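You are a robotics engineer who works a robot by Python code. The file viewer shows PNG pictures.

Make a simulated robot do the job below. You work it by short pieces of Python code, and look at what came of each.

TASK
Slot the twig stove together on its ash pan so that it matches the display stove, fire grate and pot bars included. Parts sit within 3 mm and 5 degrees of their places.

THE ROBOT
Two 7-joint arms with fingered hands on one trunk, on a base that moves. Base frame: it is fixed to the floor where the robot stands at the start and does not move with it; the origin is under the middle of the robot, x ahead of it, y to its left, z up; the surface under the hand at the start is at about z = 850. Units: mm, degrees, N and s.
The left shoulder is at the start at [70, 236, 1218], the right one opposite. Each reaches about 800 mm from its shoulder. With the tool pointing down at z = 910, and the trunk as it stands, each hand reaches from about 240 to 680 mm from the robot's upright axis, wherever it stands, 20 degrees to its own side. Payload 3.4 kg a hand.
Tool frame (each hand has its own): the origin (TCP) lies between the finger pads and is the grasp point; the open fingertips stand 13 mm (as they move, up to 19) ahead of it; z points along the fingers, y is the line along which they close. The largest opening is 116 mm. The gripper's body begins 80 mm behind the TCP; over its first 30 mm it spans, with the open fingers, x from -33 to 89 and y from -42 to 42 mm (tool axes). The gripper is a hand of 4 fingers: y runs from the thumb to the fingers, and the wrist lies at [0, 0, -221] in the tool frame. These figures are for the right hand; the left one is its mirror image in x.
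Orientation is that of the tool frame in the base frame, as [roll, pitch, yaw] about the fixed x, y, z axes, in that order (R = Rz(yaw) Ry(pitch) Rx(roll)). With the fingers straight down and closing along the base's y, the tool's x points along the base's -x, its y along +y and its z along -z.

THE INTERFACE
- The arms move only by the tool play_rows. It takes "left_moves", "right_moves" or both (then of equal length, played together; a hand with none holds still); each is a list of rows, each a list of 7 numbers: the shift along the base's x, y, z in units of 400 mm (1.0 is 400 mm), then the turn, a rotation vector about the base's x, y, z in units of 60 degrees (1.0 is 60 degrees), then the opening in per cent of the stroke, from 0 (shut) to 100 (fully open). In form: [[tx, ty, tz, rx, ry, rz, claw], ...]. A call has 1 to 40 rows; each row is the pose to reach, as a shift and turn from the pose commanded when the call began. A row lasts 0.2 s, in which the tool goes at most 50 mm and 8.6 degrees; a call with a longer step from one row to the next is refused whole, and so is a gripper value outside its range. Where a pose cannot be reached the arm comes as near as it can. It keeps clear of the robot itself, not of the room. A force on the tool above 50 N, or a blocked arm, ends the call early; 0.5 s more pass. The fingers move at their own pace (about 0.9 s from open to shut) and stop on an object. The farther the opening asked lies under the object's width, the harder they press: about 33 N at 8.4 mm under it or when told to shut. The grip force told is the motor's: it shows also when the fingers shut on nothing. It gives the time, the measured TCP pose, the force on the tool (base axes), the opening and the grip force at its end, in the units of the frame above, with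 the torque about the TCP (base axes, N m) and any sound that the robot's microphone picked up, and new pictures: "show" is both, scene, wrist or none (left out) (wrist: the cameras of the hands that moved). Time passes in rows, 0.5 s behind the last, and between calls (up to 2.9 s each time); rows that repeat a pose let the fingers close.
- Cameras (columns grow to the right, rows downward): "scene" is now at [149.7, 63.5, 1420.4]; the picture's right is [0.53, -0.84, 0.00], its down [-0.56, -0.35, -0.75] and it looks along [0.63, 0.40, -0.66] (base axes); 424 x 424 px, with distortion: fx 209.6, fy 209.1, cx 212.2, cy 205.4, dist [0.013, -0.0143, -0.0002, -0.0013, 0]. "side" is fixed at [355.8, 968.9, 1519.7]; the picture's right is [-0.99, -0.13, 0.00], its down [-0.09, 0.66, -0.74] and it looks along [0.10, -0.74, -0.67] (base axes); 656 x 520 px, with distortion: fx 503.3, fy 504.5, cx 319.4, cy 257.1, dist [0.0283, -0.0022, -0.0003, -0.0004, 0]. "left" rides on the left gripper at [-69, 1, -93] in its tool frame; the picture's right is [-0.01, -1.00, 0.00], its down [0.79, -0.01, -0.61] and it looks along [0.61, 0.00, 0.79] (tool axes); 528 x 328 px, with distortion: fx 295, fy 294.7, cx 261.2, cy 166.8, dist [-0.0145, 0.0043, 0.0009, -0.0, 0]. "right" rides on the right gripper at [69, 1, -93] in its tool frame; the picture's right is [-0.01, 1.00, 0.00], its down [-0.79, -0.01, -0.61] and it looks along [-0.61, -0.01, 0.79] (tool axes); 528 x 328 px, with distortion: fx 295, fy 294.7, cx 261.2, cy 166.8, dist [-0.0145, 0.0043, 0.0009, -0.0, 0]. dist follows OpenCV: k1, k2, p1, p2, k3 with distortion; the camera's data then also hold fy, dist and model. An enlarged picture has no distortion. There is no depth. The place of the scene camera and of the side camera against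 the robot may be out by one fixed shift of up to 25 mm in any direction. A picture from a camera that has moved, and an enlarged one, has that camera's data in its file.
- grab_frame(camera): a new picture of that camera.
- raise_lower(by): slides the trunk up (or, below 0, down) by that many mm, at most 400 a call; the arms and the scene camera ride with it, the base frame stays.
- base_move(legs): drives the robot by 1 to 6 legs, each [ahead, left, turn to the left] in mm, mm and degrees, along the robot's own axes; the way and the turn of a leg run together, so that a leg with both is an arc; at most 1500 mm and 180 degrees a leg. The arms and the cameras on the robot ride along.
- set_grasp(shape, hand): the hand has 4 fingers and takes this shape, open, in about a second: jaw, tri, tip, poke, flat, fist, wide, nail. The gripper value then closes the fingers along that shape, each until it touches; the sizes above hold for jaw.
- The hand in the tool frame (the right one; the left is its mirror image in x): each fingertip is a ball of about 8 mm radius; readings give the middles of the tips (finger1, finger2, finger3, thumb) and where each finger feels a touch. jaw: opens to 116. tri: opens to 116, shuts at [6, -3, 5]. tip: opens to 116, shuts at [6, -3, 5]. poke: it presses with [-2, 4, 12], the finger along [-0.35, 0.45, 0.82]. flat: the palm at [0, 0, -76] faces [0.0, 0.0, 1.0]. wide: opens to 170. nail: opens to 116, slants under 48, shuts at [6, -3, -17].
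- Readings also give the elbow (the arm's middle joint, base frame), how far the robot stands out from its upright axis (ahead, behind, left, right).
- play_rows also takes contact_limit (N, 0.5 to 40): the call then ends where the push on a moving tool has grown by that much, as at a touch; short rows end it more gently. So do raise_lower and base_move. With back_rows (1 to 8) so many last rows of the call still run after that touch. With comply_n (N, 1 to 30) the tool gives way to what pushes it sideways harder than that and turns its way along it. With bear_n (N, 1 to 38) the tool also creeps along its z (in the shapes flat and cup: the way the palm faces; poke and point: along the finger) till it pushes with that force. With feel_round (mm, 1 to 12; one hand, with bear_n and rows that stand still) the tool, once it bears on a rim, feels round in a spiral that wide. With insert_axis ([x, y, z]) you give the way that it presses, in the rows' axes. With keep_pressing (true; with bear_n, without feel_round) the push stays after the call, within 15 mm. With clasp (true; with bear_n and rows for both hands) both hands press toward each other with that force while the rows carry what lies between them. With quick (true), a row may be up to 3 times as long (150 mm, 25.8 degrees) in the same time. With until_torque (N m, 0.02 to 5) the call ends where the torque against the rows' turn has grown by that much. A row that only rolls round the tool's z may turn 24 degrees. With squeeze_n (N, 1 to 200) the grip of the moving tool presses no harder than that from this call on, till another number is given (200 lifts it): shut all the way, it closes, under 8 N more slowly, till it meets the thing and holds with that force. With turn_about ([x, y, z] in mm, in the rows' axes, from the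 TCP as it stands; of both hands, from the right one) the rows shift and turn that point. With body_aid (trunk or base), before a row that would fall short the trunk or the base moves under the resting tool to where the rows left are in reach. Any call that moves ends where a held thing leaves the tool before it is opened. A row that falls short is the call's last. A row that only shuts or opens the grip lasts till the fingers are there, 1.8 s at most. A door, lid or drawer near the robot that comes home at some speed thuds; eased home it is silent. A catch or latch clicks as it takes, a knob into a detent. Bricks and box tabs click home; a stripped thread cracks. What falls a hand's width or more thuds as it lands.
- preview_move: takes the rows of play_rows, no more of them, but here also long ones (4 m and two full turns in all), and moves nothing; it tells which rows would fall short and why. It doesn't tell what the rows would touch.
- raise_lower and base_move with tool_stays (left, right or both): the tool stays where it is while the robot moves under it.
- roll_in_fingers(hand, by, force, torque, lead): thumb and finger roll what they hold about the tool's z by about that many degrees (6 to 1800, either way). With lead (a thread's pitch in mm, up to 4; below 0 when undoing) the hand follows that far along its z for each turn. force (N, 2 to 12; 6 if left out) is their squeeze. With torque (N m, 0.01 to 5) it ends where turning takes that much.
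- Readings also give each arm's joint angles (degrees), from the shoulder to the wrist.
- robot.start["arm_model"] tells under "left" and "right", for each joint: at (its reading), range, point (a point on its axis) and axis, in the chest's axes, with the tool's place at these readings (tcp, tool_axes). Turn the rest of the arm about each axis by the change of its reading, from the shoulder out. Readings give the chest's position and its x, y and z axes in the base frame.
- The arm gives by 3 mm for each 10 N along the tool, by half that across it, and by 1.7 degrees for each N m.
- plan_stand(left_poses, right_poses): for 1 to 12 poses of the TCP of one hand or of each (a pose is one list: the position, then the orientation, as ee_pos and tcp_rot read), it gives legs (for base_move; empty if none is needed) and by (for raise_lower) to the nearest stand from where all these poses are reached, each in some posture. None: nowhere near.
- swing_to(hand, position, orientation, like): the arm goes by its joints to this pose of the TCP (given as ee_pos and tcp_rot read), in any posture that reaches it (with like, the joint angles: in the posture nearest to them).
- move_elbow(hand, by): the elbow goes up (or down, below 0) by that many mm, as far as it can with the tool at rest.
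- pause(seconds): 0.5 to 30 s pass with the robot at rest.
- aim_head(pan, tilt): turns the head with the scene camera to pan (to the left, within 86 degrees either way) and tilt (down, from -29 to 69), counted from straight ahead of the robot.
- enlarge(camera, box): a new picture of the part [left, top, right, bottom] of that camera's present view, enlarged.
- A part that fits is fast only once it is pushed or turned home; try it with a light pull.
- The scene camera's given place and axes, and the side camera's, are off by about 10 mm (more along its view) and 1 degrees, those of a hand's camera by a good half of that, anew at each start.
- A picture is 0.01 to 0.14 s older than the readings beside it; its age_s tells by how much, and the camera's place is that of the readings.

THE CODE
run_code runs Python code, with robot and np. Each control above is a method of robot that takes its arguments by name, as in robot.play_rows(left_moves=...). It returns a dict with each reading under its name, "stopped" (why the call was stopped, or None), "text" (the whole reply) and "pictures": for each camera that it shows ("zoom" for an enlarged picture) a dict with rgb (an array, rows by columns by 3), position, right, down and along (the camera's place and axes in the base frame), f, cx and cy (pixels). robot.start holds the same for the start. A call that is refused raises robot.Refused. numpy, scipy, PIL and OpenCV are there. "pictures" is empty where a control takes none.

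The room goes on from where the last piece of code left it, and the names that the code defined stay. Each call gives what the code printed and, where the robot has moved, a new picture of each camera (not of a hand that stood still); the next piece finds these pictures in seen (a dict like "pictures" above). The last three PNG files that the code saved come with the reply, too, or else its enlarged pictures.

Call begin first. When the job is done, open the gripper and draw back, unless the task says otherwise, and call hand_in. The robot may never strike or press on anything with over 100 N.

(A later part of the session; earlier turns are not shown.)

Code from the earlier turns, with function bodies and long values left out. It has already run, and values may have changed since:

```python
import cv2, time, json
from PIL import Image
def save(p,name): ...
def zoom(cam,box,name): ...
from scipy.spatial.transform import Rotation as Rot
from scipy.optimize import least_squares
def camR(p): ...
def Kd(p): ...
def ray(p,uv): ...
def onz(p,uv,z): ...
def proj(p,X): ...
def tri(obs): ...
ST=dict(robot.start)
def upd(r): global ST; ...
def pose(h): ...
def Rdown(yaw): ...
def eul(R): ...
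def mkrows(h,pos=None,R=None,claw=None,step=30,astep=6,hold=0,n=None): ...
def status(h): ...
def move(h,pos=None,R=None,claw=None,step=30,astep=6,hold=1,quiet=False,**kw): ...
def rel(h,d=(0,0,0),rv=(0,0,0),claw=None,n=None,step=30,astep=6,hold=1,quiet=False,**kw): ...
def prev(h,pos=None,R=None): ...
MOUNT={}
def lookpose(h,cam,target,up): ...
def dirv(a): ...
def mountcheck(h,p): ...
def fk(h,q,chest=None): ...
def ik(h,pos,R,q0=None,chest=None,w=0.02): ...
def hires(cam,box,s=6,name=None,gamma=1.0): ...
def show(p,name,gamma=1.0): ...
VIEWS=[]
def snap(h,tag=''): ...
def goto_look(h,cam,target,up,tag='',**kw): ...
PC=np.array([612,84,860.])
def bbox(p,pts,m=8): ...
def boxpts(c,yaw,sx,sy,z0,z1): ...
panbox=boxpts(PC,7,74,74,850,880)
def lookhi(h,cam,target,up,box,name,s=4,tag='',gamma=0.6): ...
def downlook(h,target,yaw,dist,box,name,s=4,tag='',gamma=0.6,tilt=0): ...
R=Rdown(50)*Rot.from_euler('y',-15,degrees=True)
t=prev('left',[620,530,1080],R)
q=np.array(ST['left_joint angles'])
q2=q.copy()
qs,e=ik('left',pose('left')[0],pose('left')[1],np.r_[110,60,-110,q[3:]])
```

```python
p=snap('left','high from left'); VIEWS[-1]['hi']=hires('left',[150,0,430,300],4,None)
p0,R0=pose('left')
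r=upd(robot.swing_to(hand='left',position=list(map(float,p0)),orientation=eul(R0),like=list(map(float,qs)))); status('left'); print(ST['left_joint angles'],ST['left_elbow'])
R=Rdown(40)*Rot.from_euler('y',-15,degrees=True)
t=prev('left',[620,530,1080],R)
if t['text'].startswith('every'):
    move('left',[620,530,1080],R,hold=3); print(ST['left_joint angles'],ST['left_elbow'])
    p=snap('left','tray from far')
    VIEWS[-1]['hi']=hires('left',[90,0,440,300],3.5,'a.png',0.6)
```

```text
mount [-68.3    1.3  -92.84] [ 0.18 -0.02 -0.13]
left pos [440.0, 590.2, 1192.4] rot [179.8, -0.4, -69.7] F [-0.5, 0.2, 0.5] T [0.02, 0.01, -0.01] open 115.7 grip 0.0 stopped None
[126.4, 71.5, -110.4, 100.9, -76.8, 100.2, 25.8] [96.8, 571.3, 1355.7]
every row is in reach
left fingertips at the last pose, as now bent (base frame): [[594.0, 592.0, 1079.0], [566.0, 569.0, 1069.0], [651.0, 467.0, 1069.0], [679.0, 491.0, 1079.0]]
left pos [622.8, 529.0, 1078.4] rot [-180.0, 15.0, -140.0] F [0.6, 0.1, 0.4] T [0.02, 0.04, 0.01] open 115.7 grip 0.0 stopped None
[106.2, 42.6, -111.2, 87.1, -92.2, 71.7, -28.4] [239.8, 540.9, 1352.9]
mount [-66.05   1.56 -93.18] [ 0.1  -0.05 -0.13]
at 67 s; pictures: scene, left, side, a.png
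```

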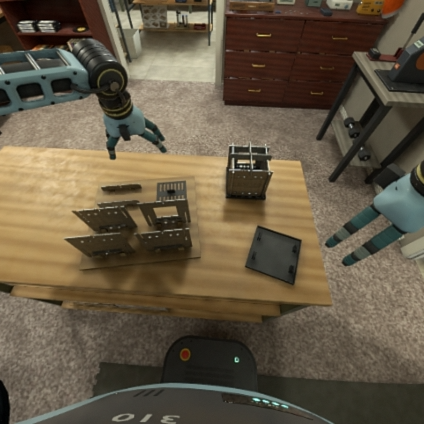

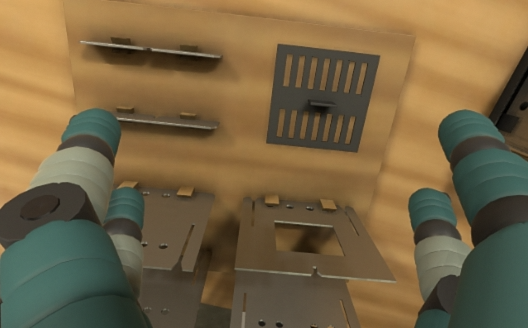

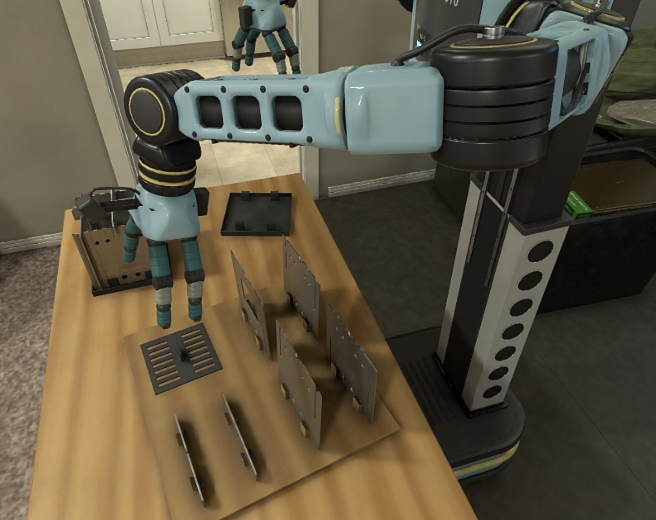

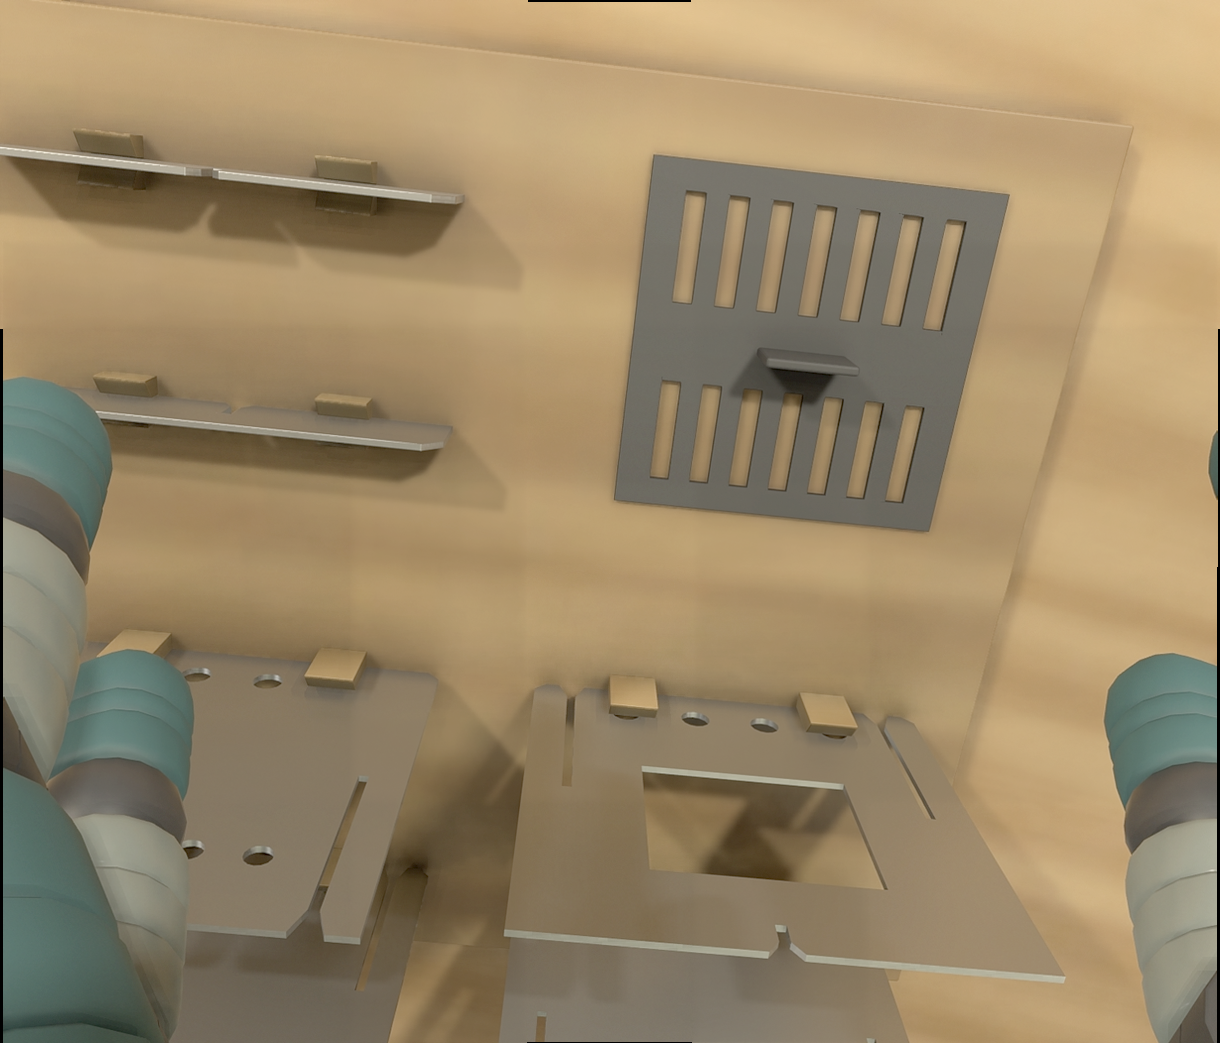

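```python
move('right',[620,-130,1150],Rdown(85))
p=snap('right','far right'); VIEWS[-1]['hi']=hires('right',[150,20,400,328],4,None)
move('left',[590,300,1120],Rdown(90)); print(ST['left_joint angles'],ST['left_elbow'])
hP4=downlook('left',PC,110,380,panbox,'a.png',s=5,tag='pan from left')
hP5=downlook('left',PC,170,300,panbox,'b.png',s=5,tag='pan from near, left cam')
```

```text
right pos [619.2, -130.7, 1149.3] rot [179.8, 0.4, -94.6] F [0.3, 0.0, -0.1] T [-0.02, 0.01, -0.06] open 115.7 grip 0.2 stopped None
mount [ 68.86  -0.06 -90.98] [ 0.   -0.05 -0.15]
left pos [589.0, 298.5, 1120.1] rot [-179.9, 0.7, -89.9] F [-0.4, 0.3, 0.1] T [0.02, 0.03, 0.02] open 115.7 grip 0.0 stopped None
[110.4, 21.5, -104.3, 92.6, -73.6, 82.6, 44.7] [307.9, 471.5, 1382.7]
left pos [554.1, 237.5, 1069.7] rot [-179.9, 0.0, -70.2] F [-0.8, -0.3, -0.7] T [0.01, -0.05, -0.02] open 115.7 grip 0.3 stopped None
[109.2, 16.0, -108.6, 101.2, -75.9, 73.8, 77.0]
mount [-67.15  -0.21 -93.3 ] [0.07 0.   0.  ]
left pos [500.3, 103.6, 1006.5] rot [180.0, 0.1, -9.8] F [-0.2, -0.1, 0.0] T [-0.01, -0.02, -0.03] open 115.7 grip 0.0 stopped None
[107.5, -7.5, -113.1, 99.8, -77.6, 63.2, 158.2]
mount [-68.08   0.98 -91.18] [ 0.13 -0.01 -0.16]
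at 77 s; pictures: scene, right, left, side, a.png, b.png
```

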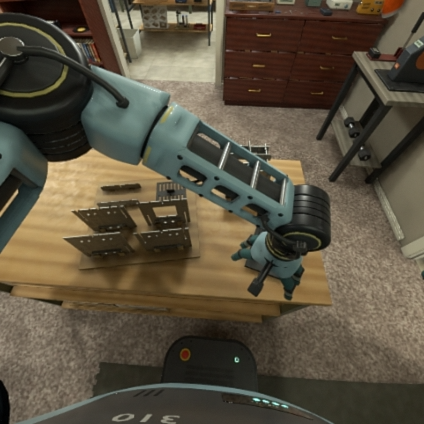

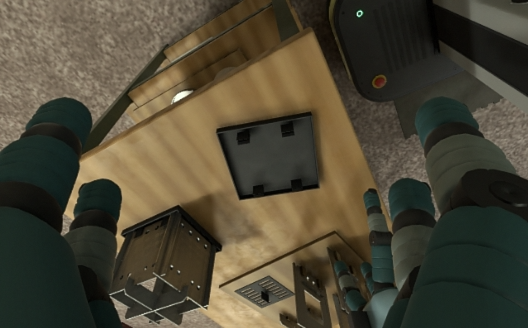

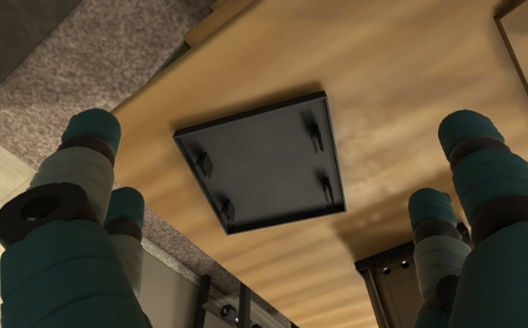

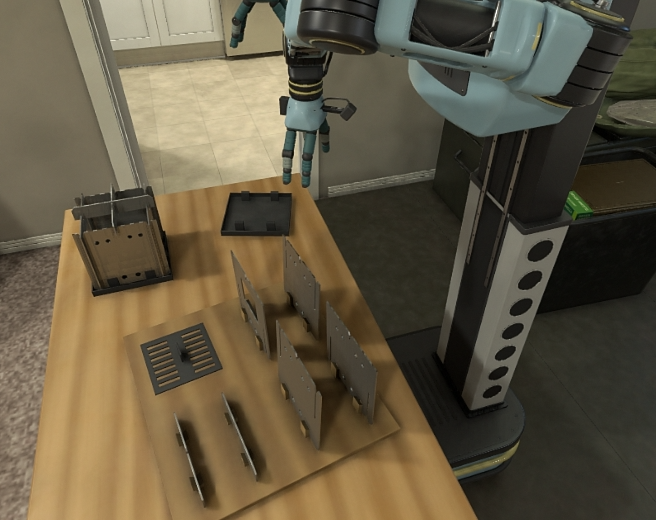

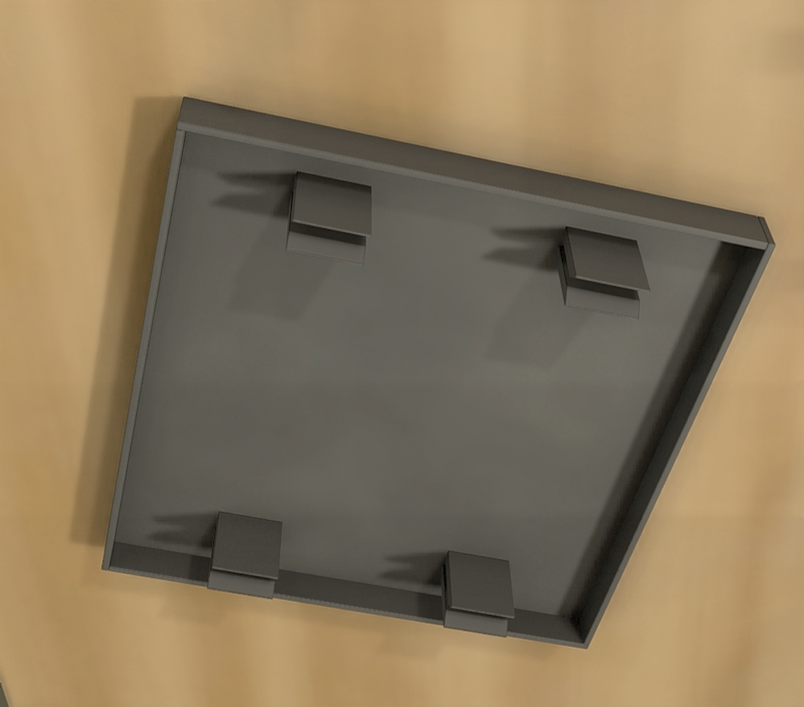

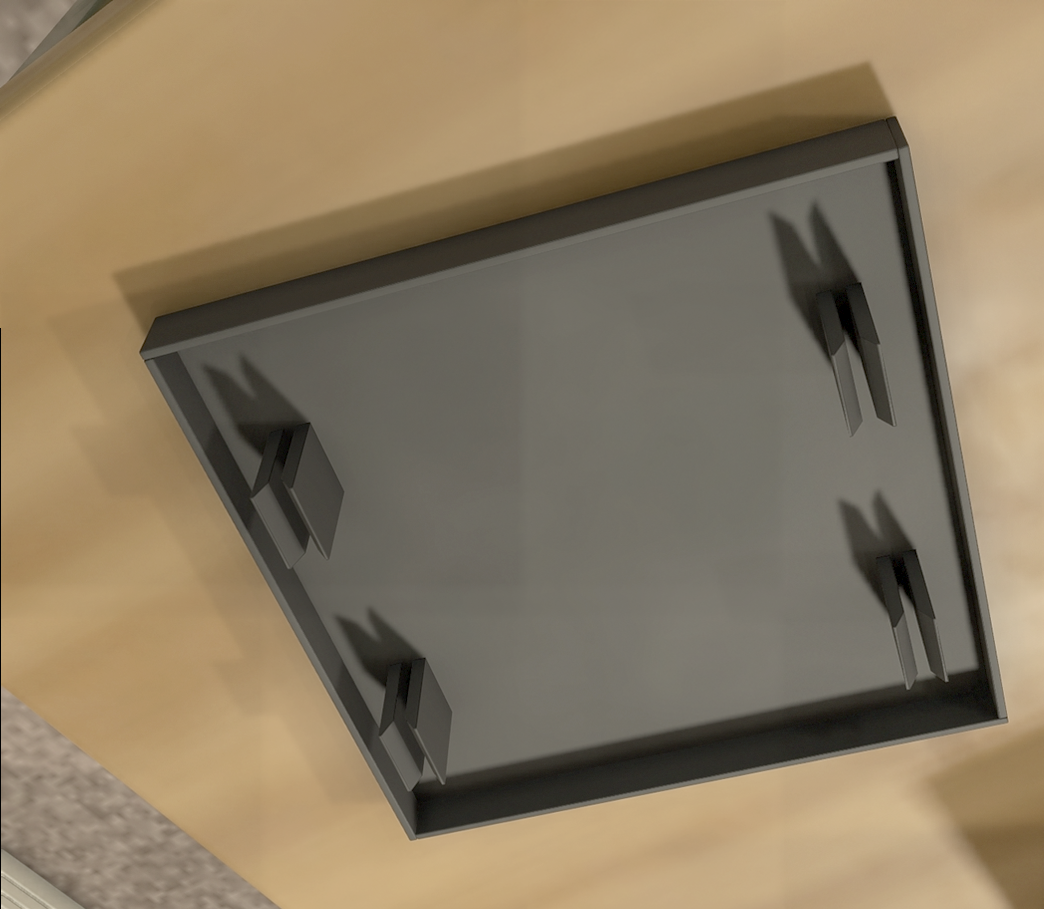

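```python
move('left',[500,150,1130],Rdown(150))
move('left',[400,470,1180],Rdown(123))
p=snap('side'); hS=hires('side',[60,175,405,520],4,'a.png',0.7); VIEWS[-1]['hi']=hS
p=snap('scene'); hH=hires('scene',[60,135,310,290],5,'b.png',0.7); VIEWS[-1]['hi']=hH
for i,v in enumerate(VIEWS): print(i,v['h'],v['tag'],v['hi']['rgb'].shape,v['hi']['f'],v['hi']['position'])
```

```text
left pos [500.9, 150.6, 1129.1] rot [-180.0, 0.2, -30.0] F [-0.3, 0.6, 0.1] T [0.01, 0.01, -0.01] open 115.7 grip 0.1 stopped None
left pos [399.0, 469.0, 1179.9] rot [179.9, -0.4, -57.0] F [0.2, -0.3, 0.4] T [-0.03, 0.04, 0.06] open 115.7 grip 0.1 stopped None
0 right display top (1016, 1047, 3) 1757.0 [ 808.   274.  1250.9]
1 right display oblique (997, 998, 3) 1465.6 [ 761.   148.6 1250.1]
2 right pan top (1046, 1047, 3) 1463.8 [ 614.4   81.3 1101.7]
3 right pan from right (764, 987, 3) 1469.3 [ 633.2  -98.3 1098.2]
4 right pan from near (812, 921, 3) 1469.3 [ 424.7   17.9 1124.4]
5 right display from right (1285, 818, 3) 1166.6 [ 561.8  -79.1 1221.7]
6 left tray (892, 1233, 3) 1160.8 [ 331.   530.2 1270.3]
7 left tray front (903, 1426, 3) 1014.5 [ 318.1  382.3 1182.4]
8 left tray from left (939, 1220, 3) 1017.1 [ 430.6  628.8 1183.3]
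9 left high from left (1193, 1117, 3) 1164.3 [ 416.6  653.  1283.7]
10 left tray from far (1043, 1220, 3) 1017.1 [ 652.2  555.7 1185.5]
11 right far right (1227, 998, 3) 1167.8 [ 614.  -200.  1239.8]
12 left pan from left (707, 804, 3) 1471.2 [ 531.4  300.7 1163. ]
13 left pan from near, left cam (909, 1044, 3) 1465.6 [ 433.2  114.2 1097.8]
14 side  (1382, 1381, 3) 2025.6 [ 355.8  968.9 1519.7]
15 scene  (775, 1247, 3) 1048.0 [ 315.4  143.4 1464.6]
at 82 s; pictures: scene, left, side, a.png, b.png
```

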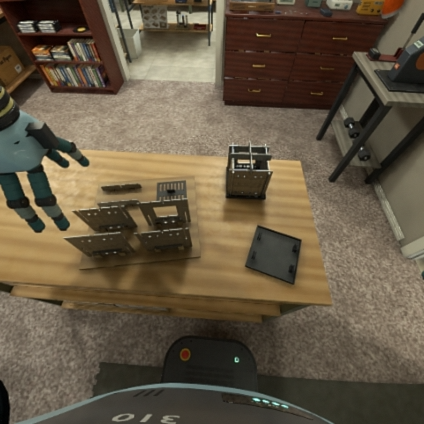

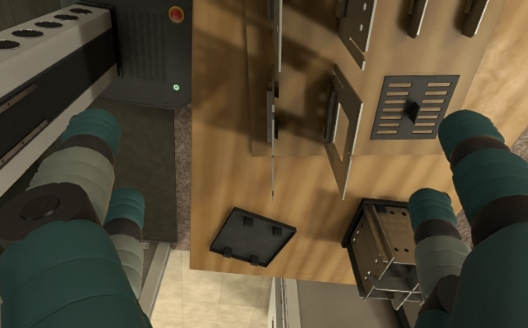

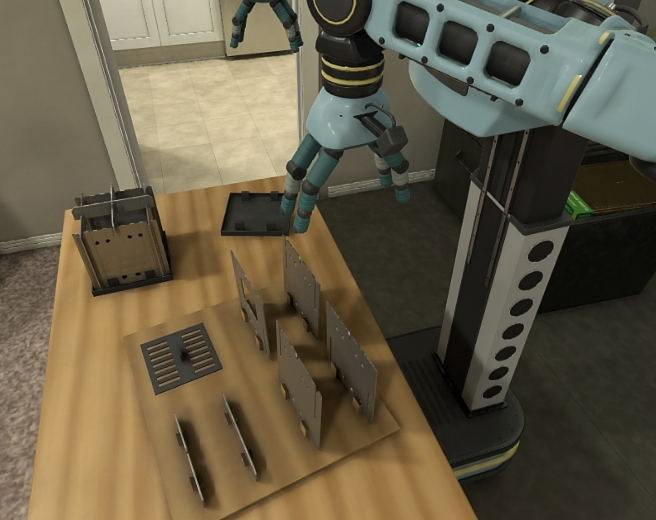

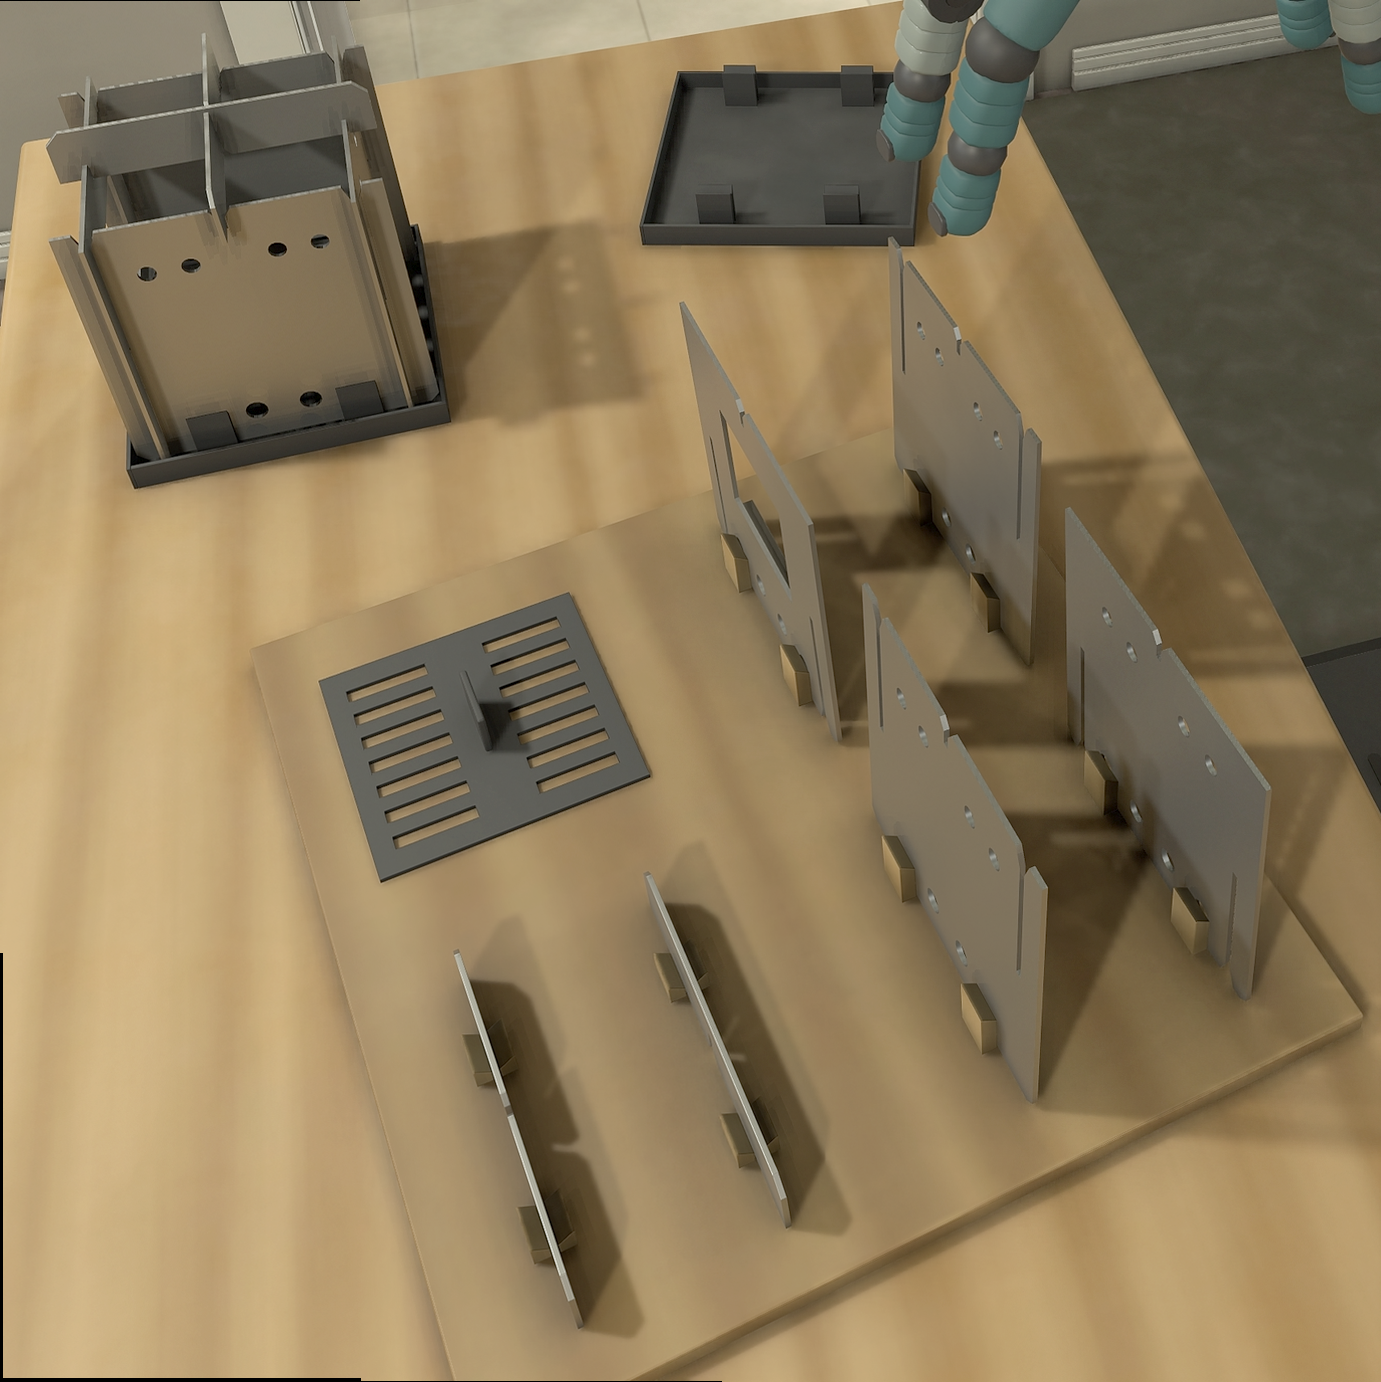

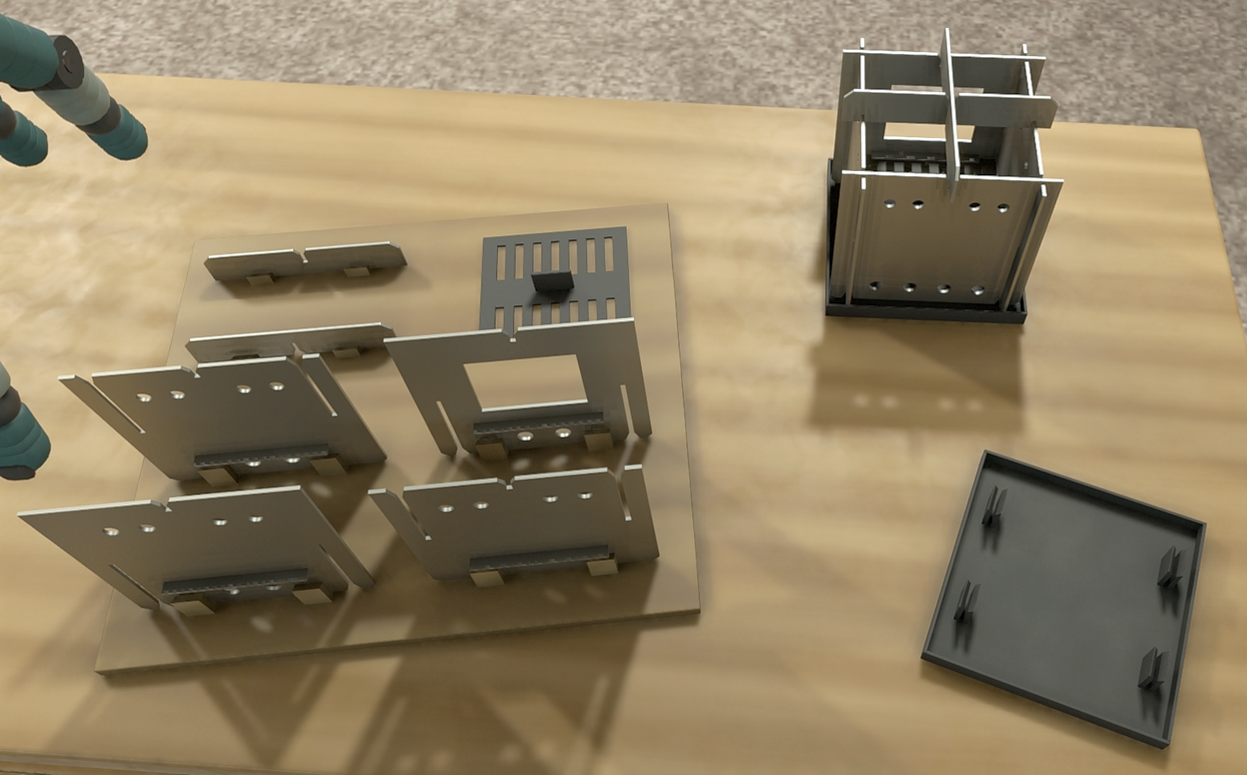

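```python
PICK={
2:dict(P_FL=(68,74),P_FR=(949,85),P_NL=(59,956),P_NR=(940,964)),
3:dict(P_FR=(42,96),P_NR=(871,93),P_FL=(158,662),P_NL=(777,658),P_FRb=(59,63),P_NRb=(858,61)),
4:dict(P_NR=(106,95),P_NL=(814,254),P_FR=(39,624),P_FL=(597,720),P_NRb=(118,66),P_NLb=(801,222)),
12:dict(P_NL=(177,122),P_FL=(775,244),P_NR=(102,569),P_FR=(587,648),P_NLb=(184,97),P_FLb=(765,217)),
13:dict(P_NR=(139,353),P_NL=(909,146),P_FR=(411,840),P_FL=(1008,721),P_NRb=(156,317),P_NLb=(896,117)),
0:dict(D_FL=(52,150),D_FR=(951,130),D_BL=(75,887),D_BR=(978,850),SL_F=(136,61),SL_B=(165,971),SR_F=(864,46),SR_B=(896,938)),
1:dict(D_FL=(94,206),D_FR=(709,112),D_BL=(71,700),D_BR=(752,648),SL_F=(150,146),SL_B=(127,760),SR_F=(642,66),SR_B=(685,723)),
7:dict(W1_L=(588,516),W3_R=(741,537),W2_L=(614,794),W4_R=(738,777),T_NR=(110,205),T_NL=(1246,188),T_FR=(341,860)),
6:dict(W3_R=(376,331),W4_R=(599,530),W4_L=(1030,170),W2_L=(530,619),W2_R=(252,849),W1_L=(271,408),G_NL=(633,570),G_NR=(463,711),G_FR=(624,829),G_FL=(794,712),T_FR=(609,880),T_NR=(42,470)),
8:dict(W3_R=(175,579),W4_R=(512,577),W1_L=(191,690),W2_L=(545,686),G_NL=(751,482),G_FL=(1041,481),G_NR=(732,693),G_FR=(978,692),T_FR=(1011,740)),
10:dict(W4_R=(360,940),W2_L=(505,933),W2_R=(1064,979),G_FL=(654,155),G_FR=(1009,195),G_NL=(614,500),G_NR=(929,531),T_FR=(1132,127)),
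14:dict(P_FR=(678,71),P_FL=(640,226),P_NL=(915,227),P_FLb=(641,245),P_NLb=(914,245),SL_F=(50,240),SL_B=(383,180),SR_F=(60,95),SR_B=(363,46),
  W1_R=(891,238),W1_L=(1039,440),W2_R=(683,303),W2_L=(811,524),W3_R=(1068,508),W3_L=(1268,788),W4_R=(866,584),W4_L=(1045,883),G_FR=(319,681),G_NR=(569,593),G_NL=(650,773),G_FL=(381,878),T_FR=(252,650),T_NL=(1362,1014)),
15:dict(P_FL=(985,450),P_FR=(1207,523),P_NR=(1169,745),P_NL=(921,657),D_FL=(843,51),D_FR=(1046,59),D_BL=(842,172),D_BR=(1063,181),
  W1_L=(369,492),W1_R=(640,465),W2_L=(384,340),W2_R=(633,320),W3_L=(18,515),W3_R=(301,488),W4_L=(58,378),W4_R=(318,354),G_FL=(483,238),G_FR=(626,227),T_NL=(95,670),T_NR=(699,609),T_FR=(667,203),T_FL=(195,239))}
def campose(p): return np.array(p['position'],float),Rot.from_matrix(camR(p).T)
def withpose(p,t,R):
    q=dict(p);M=R.as_matrix();q.update(position=np.array(t),right=M[:,0],down=M[:,1],along=M[:,2]);return q
def pproj(p,t,R,X):
    Xc=(np.atleast_2d(X)-t)@R.as_matrix(); return np.c_[p['f']*Xc[:,0]/Xc[:,2]+p['cx'],p['f']*Xc[:,1]/Xc[:,2]+p['cy']]
from collections import Counter
cnt=Counter(n for v in PICK.values() for n in v); names=[n for n in cnt if cnt[n]>1]
X0=np.array([tri([(VIEWS[i]['hi'],d[n]) for i,d in PICK.items() if n in d])[0] for n in names])
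vids=list(PICK)
def prior(i,mode):
    v=VIEWS[i];t,R=campose(v['hi'])
    if v['h'] in('left','right') and mode!='cam':
        te,Re=v['ee'];t2=te+Re.apply(MOUNT[v['h']][0]);R2=Re*MOUNT[v['h']][1]
        if mode=='ee': return t2,R2
        return (t+t2)/2,Rot.concatenate([R,R2]).mean()
    return t,R
def ba(mode):
    pri={i:prior(i,mode) for i in vids}
    def unpack(x):
        m={'left':x[0:6],'right':x[6:12]};dv=x[12:12+6*len(vids)].reshape(-1,6);X=x[12+6*len(vids):].reshape(-1,3);C={}
        for k,i in enumerate(vids):
            t,R=pri[i];h=VIEWS[i]['h']
            if h in m: t=t+R.apply(m[h][:3]);R=R*Rot.from_rotvec(m[h][3:],degrees=True)
            C[i]=(t+dv[k,:3],Rot.from_rotvec(dv[k,3:],degrees=True)*R)
        return m,dv,X,C
    def f(x):
        m,dv,X,C=unpack(x);r=[]
        for k,i in enumerate(vids):
            ns=[n for n in PICK[i] if n in names]
            r.append((pproj(VIEWS[i]['hi'],*C[i],X[[names.index(n) for n in ns]])-np.array([PICK[i][n] for n in ns])).ravel()/1.0)
            r.append(dv[k]/(np.array([.6]*3+[.12]*3) if VIEWS[i]['h'] in m else np.array([20]*3+[2]*3)))
        r.append(x[:12]/np.array([6,6,6,.7,.7,.7]*2))
        return np.concatenate(r)
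    s=least_squares(f,np.r_[np.zeros(12+6*len(vids)),X0.ravel()],loss='soft_l1',f_scale=2)
    print(mode,s.cost,len(s.fun),len(s.x)); return unpack(s.x)
for mode in ['ee','avg','cam']:
    m,dv,X,C=ba(mode); print(m); print(dv[:-2].std(0))
print(dv)
for n,x in zip(names,X): print(n,x,[np.round(pproj(VIEWS[i]['hi'],*C[i],x)[0]-PICK[i][n],1).tolist() for i in vids if n in PICK[i]])
```

```text
ee 58.96444887698679 336 180
{'left': array([-6.48, -6.77,  0.97,  0.27, -0.23,  0.21]), 'right': array([ 3.14, -3.24,  3.23, -0.29,  0.39, -0.3 ])}
[0.36 0.33 0.41 0.04 0.08 0.05]
avg 52.166542089208534 336 180
{'left': array([-6.5 , -6.59,  0.95,  0.3 , -0.25,  0.17]), 'right': array([ 2.56, -3.25,  3.45, -0.31,  0.41, -0.29])}
[0.21 0.24 0.26 0.04 0.06 0.04]
cam 51.786279798047836 336 180
{'left': array([-6.53, -6.43,  0.91,  0.32, -0.28,  0.13]), 'right': array([ 1.99, -3.27,  3.62, -0.34,  0.43, -0.29])}
[0.25 0.23 0.22 0.05 0.05 0.05]
[[ -0.12  -0.14   0.18  -0.01   0.03   0.1 ]
 [  0.02  -0.19  -0.12  -0.05   0.02   0.04]
 [  0.17   0.2   -0.14   0.06  -0.04  -0.03]
 [  0.01   0.04   0.05  -0.01   0.02  -0.  ]
 [ -0.22  -0.21   0.48  -0.05  -0.09  -0.05]
 [  0.19  -0.16  -0.16  -0.01  -0.05  -0.04]
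 [ -0.27   0.33   0.26   0.08   0.05   0.01]
 [ -0.29  -0.24  -0.1    0.08  -0.     0.08]
 [  0.63   0.44  -0.14   0.02   0.08  -0.01]
 [ -0.11  -0.19   0.08   0.    -0.04  -0.03]
 [  0.02   0.16  -0.36   0.09  -0.03   0.02]
 [ 12.2  -15.26  -1.29  -0.63   0.01  -0.17]
 [ 11.38   1.41   2.43  -0.49  -0.12  -0.03]]
P_FL [676.58 162.52 861.97] [[0.1, -0.2], [0.9, -0.1], [-0.4, 0.0], [0.0, -0.3], [0.1, 0.5], [-0.0, 0.1], [-0.7, -0.2]]
P_FR [693.49  21.52 862.44] [[-0.3, -0.2], [-0.4, -0.3], [0.6, 0.3], [-0.6, -0.1], [-0.5, 0.1], [0.5, -0.5], [-0.6, 1.0]]
P_NL [535.39 145.2  862.21] [[0.2, 0.5], [-0.2, 0.2], [0.1, -0.6], [0.3, -0.0], [0.1, -0.4], [-1.2, 0.0], [1.6, -4.2]]
P_NR [552.75   4.32 862.51] [[-0.0, -0.0], [0.3, -0.1], [-0.0, -0.4], [0.3, 0.3], [0.6, 0.2], [0.3, 0.2]]
P_NRb [552.49   4.36 849.69] [[-0.3, 0.2], [0.2, -0.1], [-0.4, -0.0]]
P_NLb [535.53 145.11 849.55] [[-0.3, 1.1], [-0.4, -0.0], [-0.1, -0.3], [0.5, 0.9]]
P_FLb [677.5  162.06 848.6 ] [[0.3, 0.2], [0.8, 0.4]]
D_FL [845.45 354.9  983.04] [[-0.2, -0.0], [0.2, 0.2], [0.6, -0.2]]
D_FR [903.68 232.2  982.82] [[0.1, -0.1], [0.1, 0.2], [-0.7, -0.4]]
D_BL [746.14 307.89 982.14] [[0.0, 0.1], [-0.2, -0.3], [0.4, 0.7]]
D_BR [804.43 185.03 982.72] [[-0.1, 0.1], [0.1, -0.1], [0.1, -0.0]]
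SL_F [862.82 349.04 982.58] [[-0.2, 0.0], [0.2, -0.3], [0.4, 0.0]]
SL_B [739.97 290.65 982.31] [[0.1, -0.3], [-0.2, 0.5], [-0.3, -0.1]]
SR_F [909.9  249.48 982.96] [[0.4, 0.5], [-0.4, -0.3], [-0.7, 0.7]]
SR_B [787.31 191.32 982.59] [[0.0, -0.3], [-0.1, 0.1], [0.6, -0.4]]
W1_L [435.1  421.01 988.75] [[-2.4, 1.2], [0.2, -0.2], [-2.6, -1.2], [-0.5, 1.5], [-0.1, -0.4]]
W3_R [420.31 452.95 988.38] [[0.5, -0.8], [-0.3, 0.1], [1.0, 0.8], [0.1, -0.1], [-1.3, 0.0]]
W2_L [510.25 472.81 988.85] [[-0.1, 0.3], [0.2, -0.5], [-0.2, -0.1], [0.2, -0.1], [-0.2, -0.5], [-0.2, 0.2]]
W4_R [485.59 497.61 988.28] [[0.6, -1.0], [1.3, 1.8], [-0.2, 0.0], [-0.0, 0.2], [-0.3, -0.5], [0.6, 1.9]]
T_NR [498.   273.79 856.44] [[0.6, -1.1], [0.0, 2.6], [-0.3, 0.1]]
T_NL [300.62 562.09 857.52] [[-0.1, 0.2], [-0.4, -0.0], [-0.4, 0.9]]
T_FR [762.23 453.94 857.43] [[0.6, 1.5], [-1.0, -0.8], [-0.6, -0.9], [0.0, -0.1], [-0.7, -0.6], [0.1, 0.1]]
W4_L [408.92 609.14 989.52] [[-0.0, 0.1], [0.4, 0.1], [0.3, -0.5]]
W2_R [586.88 360.53 988.4 ] [[-0.4, -0.4], [-0.4, -0.1], [-0.6, -0.5], [0.1, -0.4]]
G_NL [579.12 495.38 859.98] [[0.4, -1.0], [0.7, 1.4], [0.3, 0.2], [0.6, 0.5]]
G_NR [639.07 408.52 860.28] [[-0.4, -1.7], [0.8, 0.4], [-0.4, -0.3], [-0.3, -1.1]]
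G_FR [726.24 467.8  859.71] [[-0.2, 0.2], [0.4, -0.6], [0.1, -0.1], [0.6, -0.2], [0.2, -0.4]]
G_FL [666.37 555.07 860.19] [[0.2, 0.4], [-0.0, 0.4], [0.1, 0.2], [0.4, 0.8], [0.1, -0.2]]
W1_R [511.51 309.62 988.92] [[-0.6, -0.2], [-0.4, 0.7]]
W3_L [343.67 565.03 988.24] [[0.5, 0.1], [0.4, -0.6]]
at 82 s; pictures: none, as the robot has not moved
```

```python
CORR={'left':m['left'].copy(),'right':m['right'].copy()}
for i,h in((14,'side'),(15,'scene')):
    t,R=campose(VIEWS[i]['hi']);t2,R2=C[i]; CORR[h]=np.r_[R.inv().apply(t2-t),(R.inv()*R2).as_rotvec(degrees=True)]
def fix(p,h=None):
    h=h or p['cam'];t,R=campose(p);c=CORR[h]
    q=withpose(p,t+R.apply(c[:3]),R*Rot.from_rotvec(c[3:],degrees=True));q['cam']=h;return q
for i,v in enumerate(VIEWS): v['c']=withpose(v['hi'],*C[i]) if i in C else fix(v['hi'])
PT=dict(zip(names,X))
def rectify(p,o,ex,ey,xr,yr,s=6):
    xs=np.arange(xr[0],xr[1],1/s);ys=np.arange(yr[1],yr[0],-1/s)
    G=o+xs[None,:,None]*ex+ys[:,None,None]*ey
    uv=pproj(p,*campose(p),G.reshape(-1,3)).reshape(len(ys),len(xs),2).astype(np.float32)
    return cv2.remap(p['rgb'],uv[...,0],uv[...,1],cv2.INTER_CUBIC)
def grid(im,xr,yr,s,step=10,gamma=0.6):
    im=(255*(im/255.)**gamma).astype(np.uint8).copy()
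    for x in range(int(np.ceil(xr[0]/step))*step,int(xr[1]),step):
        u=int(round((x-xr[0])*s));cv2.line(im,(u,0),(u,8),(255,0,0),1);cv2.putText(im,str(x),(u-10,22),0,0.4,(255,0,0),1)
        for y in range(int(np.ceil(yr[0]/step))*step,int(yr[1]),step): cv2.circle(im,(u,int(round((yr[1]-y)*s))),1,(255,0,0),-1)
    for y in range(int(np.ceil(yr[0]/step))*step,int(yr[1]),step):
        v=int(round((yr[1]-y)*s));cv2.putText(im,str(y),(2,v+4),0,0.4,(255,0,0),1)
    return im
EZ=np.array([0,0,1.])
for n,w,vi,sg in(('a.png','W3',7,-1),('b.png','W4',7,-1),('c.png','W2',10,1)):
    L,Rr=PT[w+'_L'],PT[w+'_R'];ex=(Rr-L);print(w,np.linalg.norm(ex),np.degrees(np.arctan2(ex[1],ex[0])),(L+Rr)/2);ex[2]=0;ex/=np.linalg.norm(ex);nrm=np.cross(EZ,ex)
    o=(L+Rr)/2+sg*nrm*1.0;o[2]=858.3
    Image.fromarray(grid(rectify(VIEWS[vi]['c'],o,ex,EZ,(-78,78),(-8,140)),(-78,78),(-8,140),6)).save(n)
```

```text
W3 135.7713433199094 -55.636009039049945 [381.99 508.99 988.31]
W4 135.34785301661046 -55.49348047232113 [447.26 553.38 988.9 ]
W2 135.93356705713904 -55.68543259293721 [548.56 416.67 988.63]
at 82 s; pictures: a.png, b.png, c.png
```

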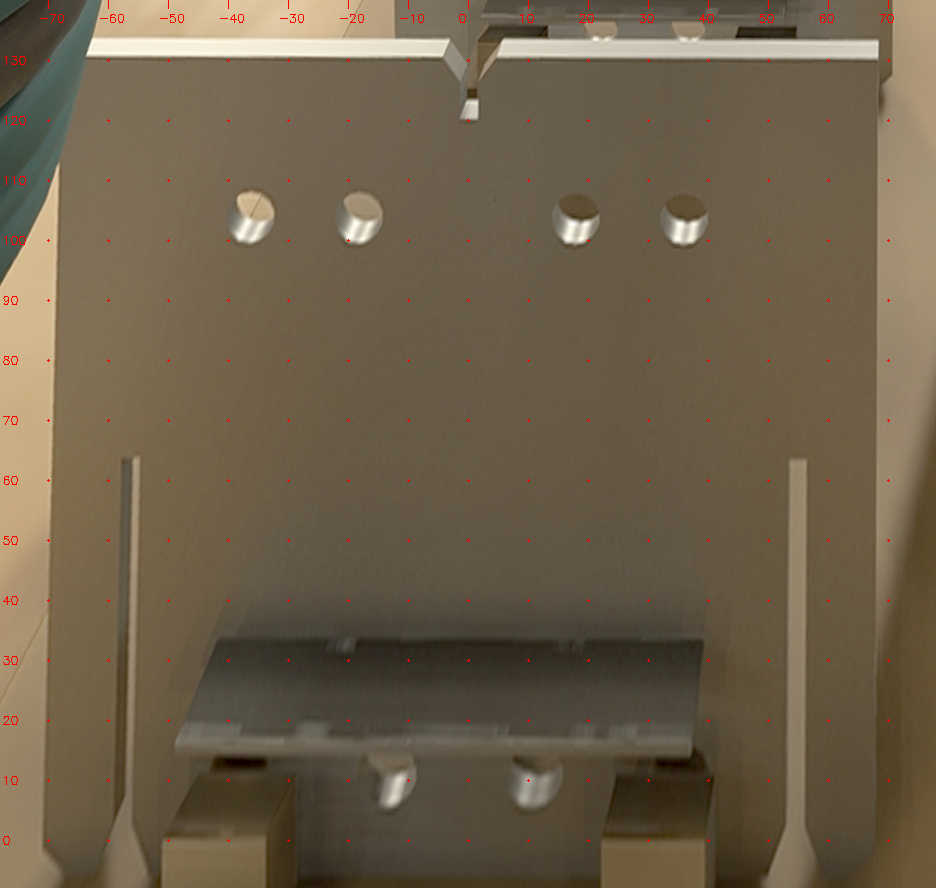

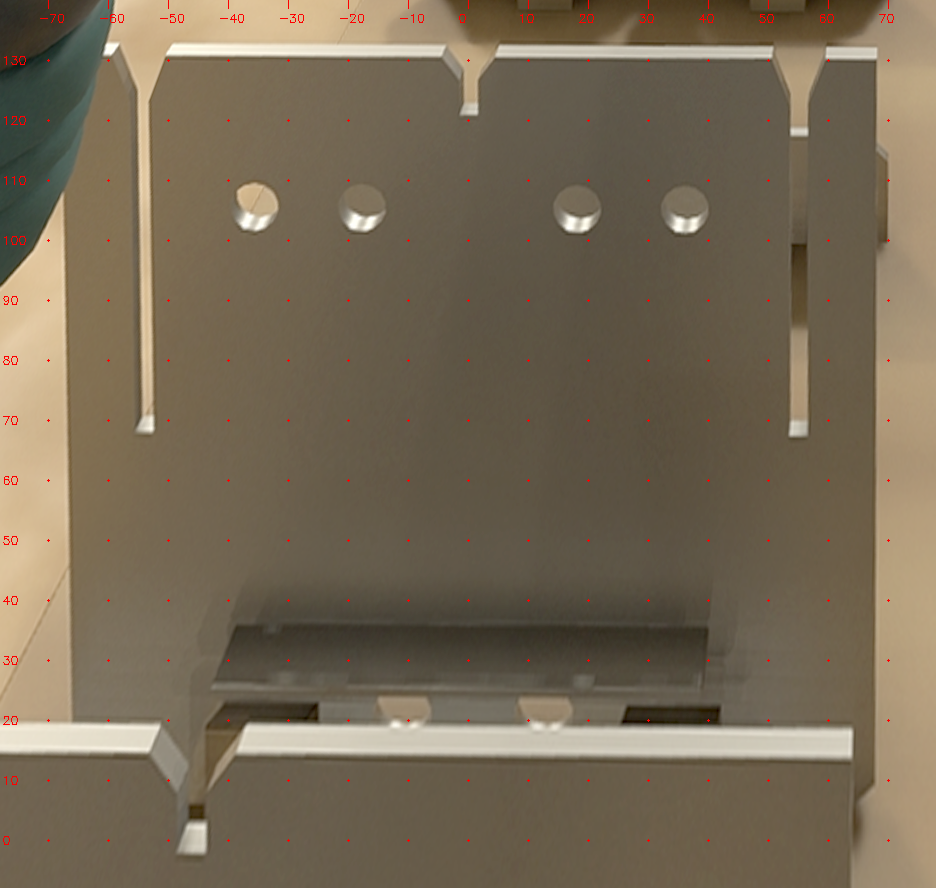

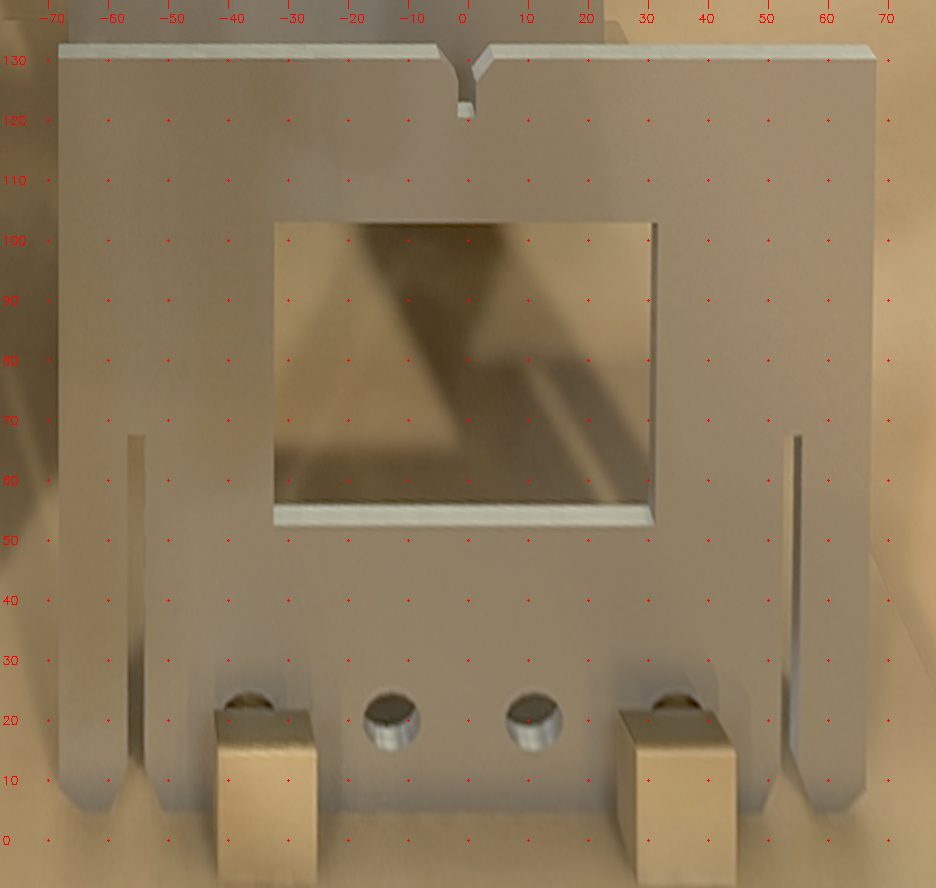

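```python
def T3(d): return tri([(VIEWS[i]['c'],uv) for i,uv in d.items()])
pc=np.mean([PT[k] for k in('P_FL','P_FR','P_NL','P_NR')],0)
e=(PT['P_FL']-PT['P_NL'])+(PT['P_FR']-PT['P_NR']);pyaw=np.degrees(np.arctan2(e[1],e[0]));print('pan',pc,pyaw)
def loc(X,c,yaw): d=np.array(X)-np.r_[c[:2],0]; return np.array([d@dirv(yaw),d@dirv(yaw+90),d[2]])
for n,d in dict(out_top={2:(893,250),3:(209,191),4:(91,582)},in_top={2:(842,250),3:(215,232),4:(127,586)},out_top_rear={2:(892,367),3:(319,191)},out_base={3:(227,129),4:(114,462)}).items():
    x,e=T3(d);print(n,loc(x,pc,pyaw),e)
gc=np.mean([PT[k] for k in('G_FL','G_FR','G_NL','G_NR')],0);e=(PT['G_FL']-PT['G_NL'])+(PT['G_FR']-PT['G_NR']);gyaw=np.degrees(np.arctan2(e[1],e[0]));print('grate',gc,gyaw)
for n,d in dict(tabL={10:(759,358),6:(652,712),14:(479,720),8:(890,600)},tabR={10:(858,371),6:(605,753),14:(464,672),8:(880,654)}).items():
    x,e=T3(d);print(n,loc(x,gc,gyaw),e)
dc=np.mean([PT[k] for k in('D_FL','D_FR','D_BL','D_BR')],0);e=(PT['D_FL']-PT['D_BL'])+(PT['D_FR']-PT['D_BR']);dyaw=np.degrees(np.arctan2(e[1],e[0]));print('disp',dc,dyaw)
for n,d in dict(topF={0:(507,63),1:(364,92)},topB={0:(537,938),1:(366,697)},tipF={0:(506,34),1:(375,82)},tipB={0:(538,970),1:(375,737)},lowL={0:(79,513),1:(70,413)},lowR={0:(957,485),1:(689,340)},lowRtip={0:(985,485),1:(726,345)},
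   slit={0:(327,468),1:(353,497)},slit2={0:(612,431),1:(583,476)},tab={0:(435,521),1:(430,512)},tab2={0:(578,517),1:(538,503)}).items():
    x,e=T3(d);print(n,loc(x,dc,dyaw),e)
for n,d in dict(B1L={6:(1074,313),15:(191,339)},B1R={6:(782,537),8:(833,361),10:(423,447),15:(381,324)},B2L={6:(1176,449),15:(209,256)},B2R={6:(891,644),8:(1061,358),15:(391,242)}).items():
    x,e=T3(d);print(n,x,e);PT[n]=x
# grate height in the display, from its width in the top view
for z in (880,885,890,895):
    print(z,loc(onz(VIEWS[0]['c'],(302,587),z),dc,dyaw),loc(onz(VIEWS[0]['c'],(710,573),z),dc,dyaw))
print(loc(onz(VIEWS[10]['c'],(686,191),860),gc,gyaw),loc(onz(VIEWS[10]['c'],(966,222),860),gc,gyaw),loc(onz(VIEWS[10]['c'],(672,302),860),gc,gyaw),loc(onz(VIEWS[10]['c'],(707,193),860),gc,gyaw))
```

```text
pan [614.55  83.39 862.28] 6.981061350998719
out_top [ 41.94 -59.33 874.62] [0.06, 0.04, 0.1]
in_top [ 41.82 -51.35 874.36] [0.19, 0.26, 0.28]
out_top_rear [ 23.71 -59.24 874.73] [0.35, 0.35]
out_base [ 40.69 -57.66 839.48] [5.5, 5.5]
grate [652.7  481.69 860.04] 34.29684423163089
tabL [ -0.21  14.34 878.14] [1.83, 2.96, 2.25, 1.7]
tabR [ -0.08 -14.07 878.47] [0.3, 0.6, 0.09, 0.67]
disp [824.92 270.01 982.68] 25.378108096127377
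topF [ 62.2    0.05 998.19] [0.08, 0.08]
topB [-61.82  -0.02 999.27] [0.12, 0.12]
tipF [ 68.34  -0.21 991.87] [0.15, 0.15]
tipB [-67.95   0.05 993.24] [0.25, 0.25]
lowL [  0.06  62.22 998.26] [0.02, 0.02]
lowR [ -0.15 -62.16 998.42] [0.28, 0.28]
lowRtip [  0.16 -68.18 992.68] [0.03, 0.03]
slit [ 10.49  36.17 897.83] [1.48, 1.48]
slit2 [ 17.29 -22.04 876.62] [2.13, 2.13]
tab [  0.22  13.81 907.03] [0.22, 0.22]
tab2 [  0.06 -13.89 906.25] [0.14, 0.14]
B1L [490.09 658.36 883.45] [0.31, 0.31]
B1R [559.94 554.85 883.87] [0.23, 0.36, 0.24, 0.04]
B2L [548.   698.43 883.31] [0.44, 0.44]
B2R [619.11 594.83 882.58] [0.62, 0.25, 0.42]
880 [-11.94  42.45 880.  ] [-11.91 -42.87 880.  ]
885 [-11.92  41.99 885.  ] [-11.89 -42.17 885.  ]
890 [-11.89  41.52 890.  ] [-11.87 -41.47 890.  ]
895 [-11.87  41.06 895.  ] [-11.84 -40.78 895.  ]
[ 43.95  42.32 860.  ] [ 44.16 -41.97 860.  ] [ 11.96  42.22 860.  ] [ 44.05  36.07 860.  ]
at 82 s; pictures: none, as the robot has not moved
```

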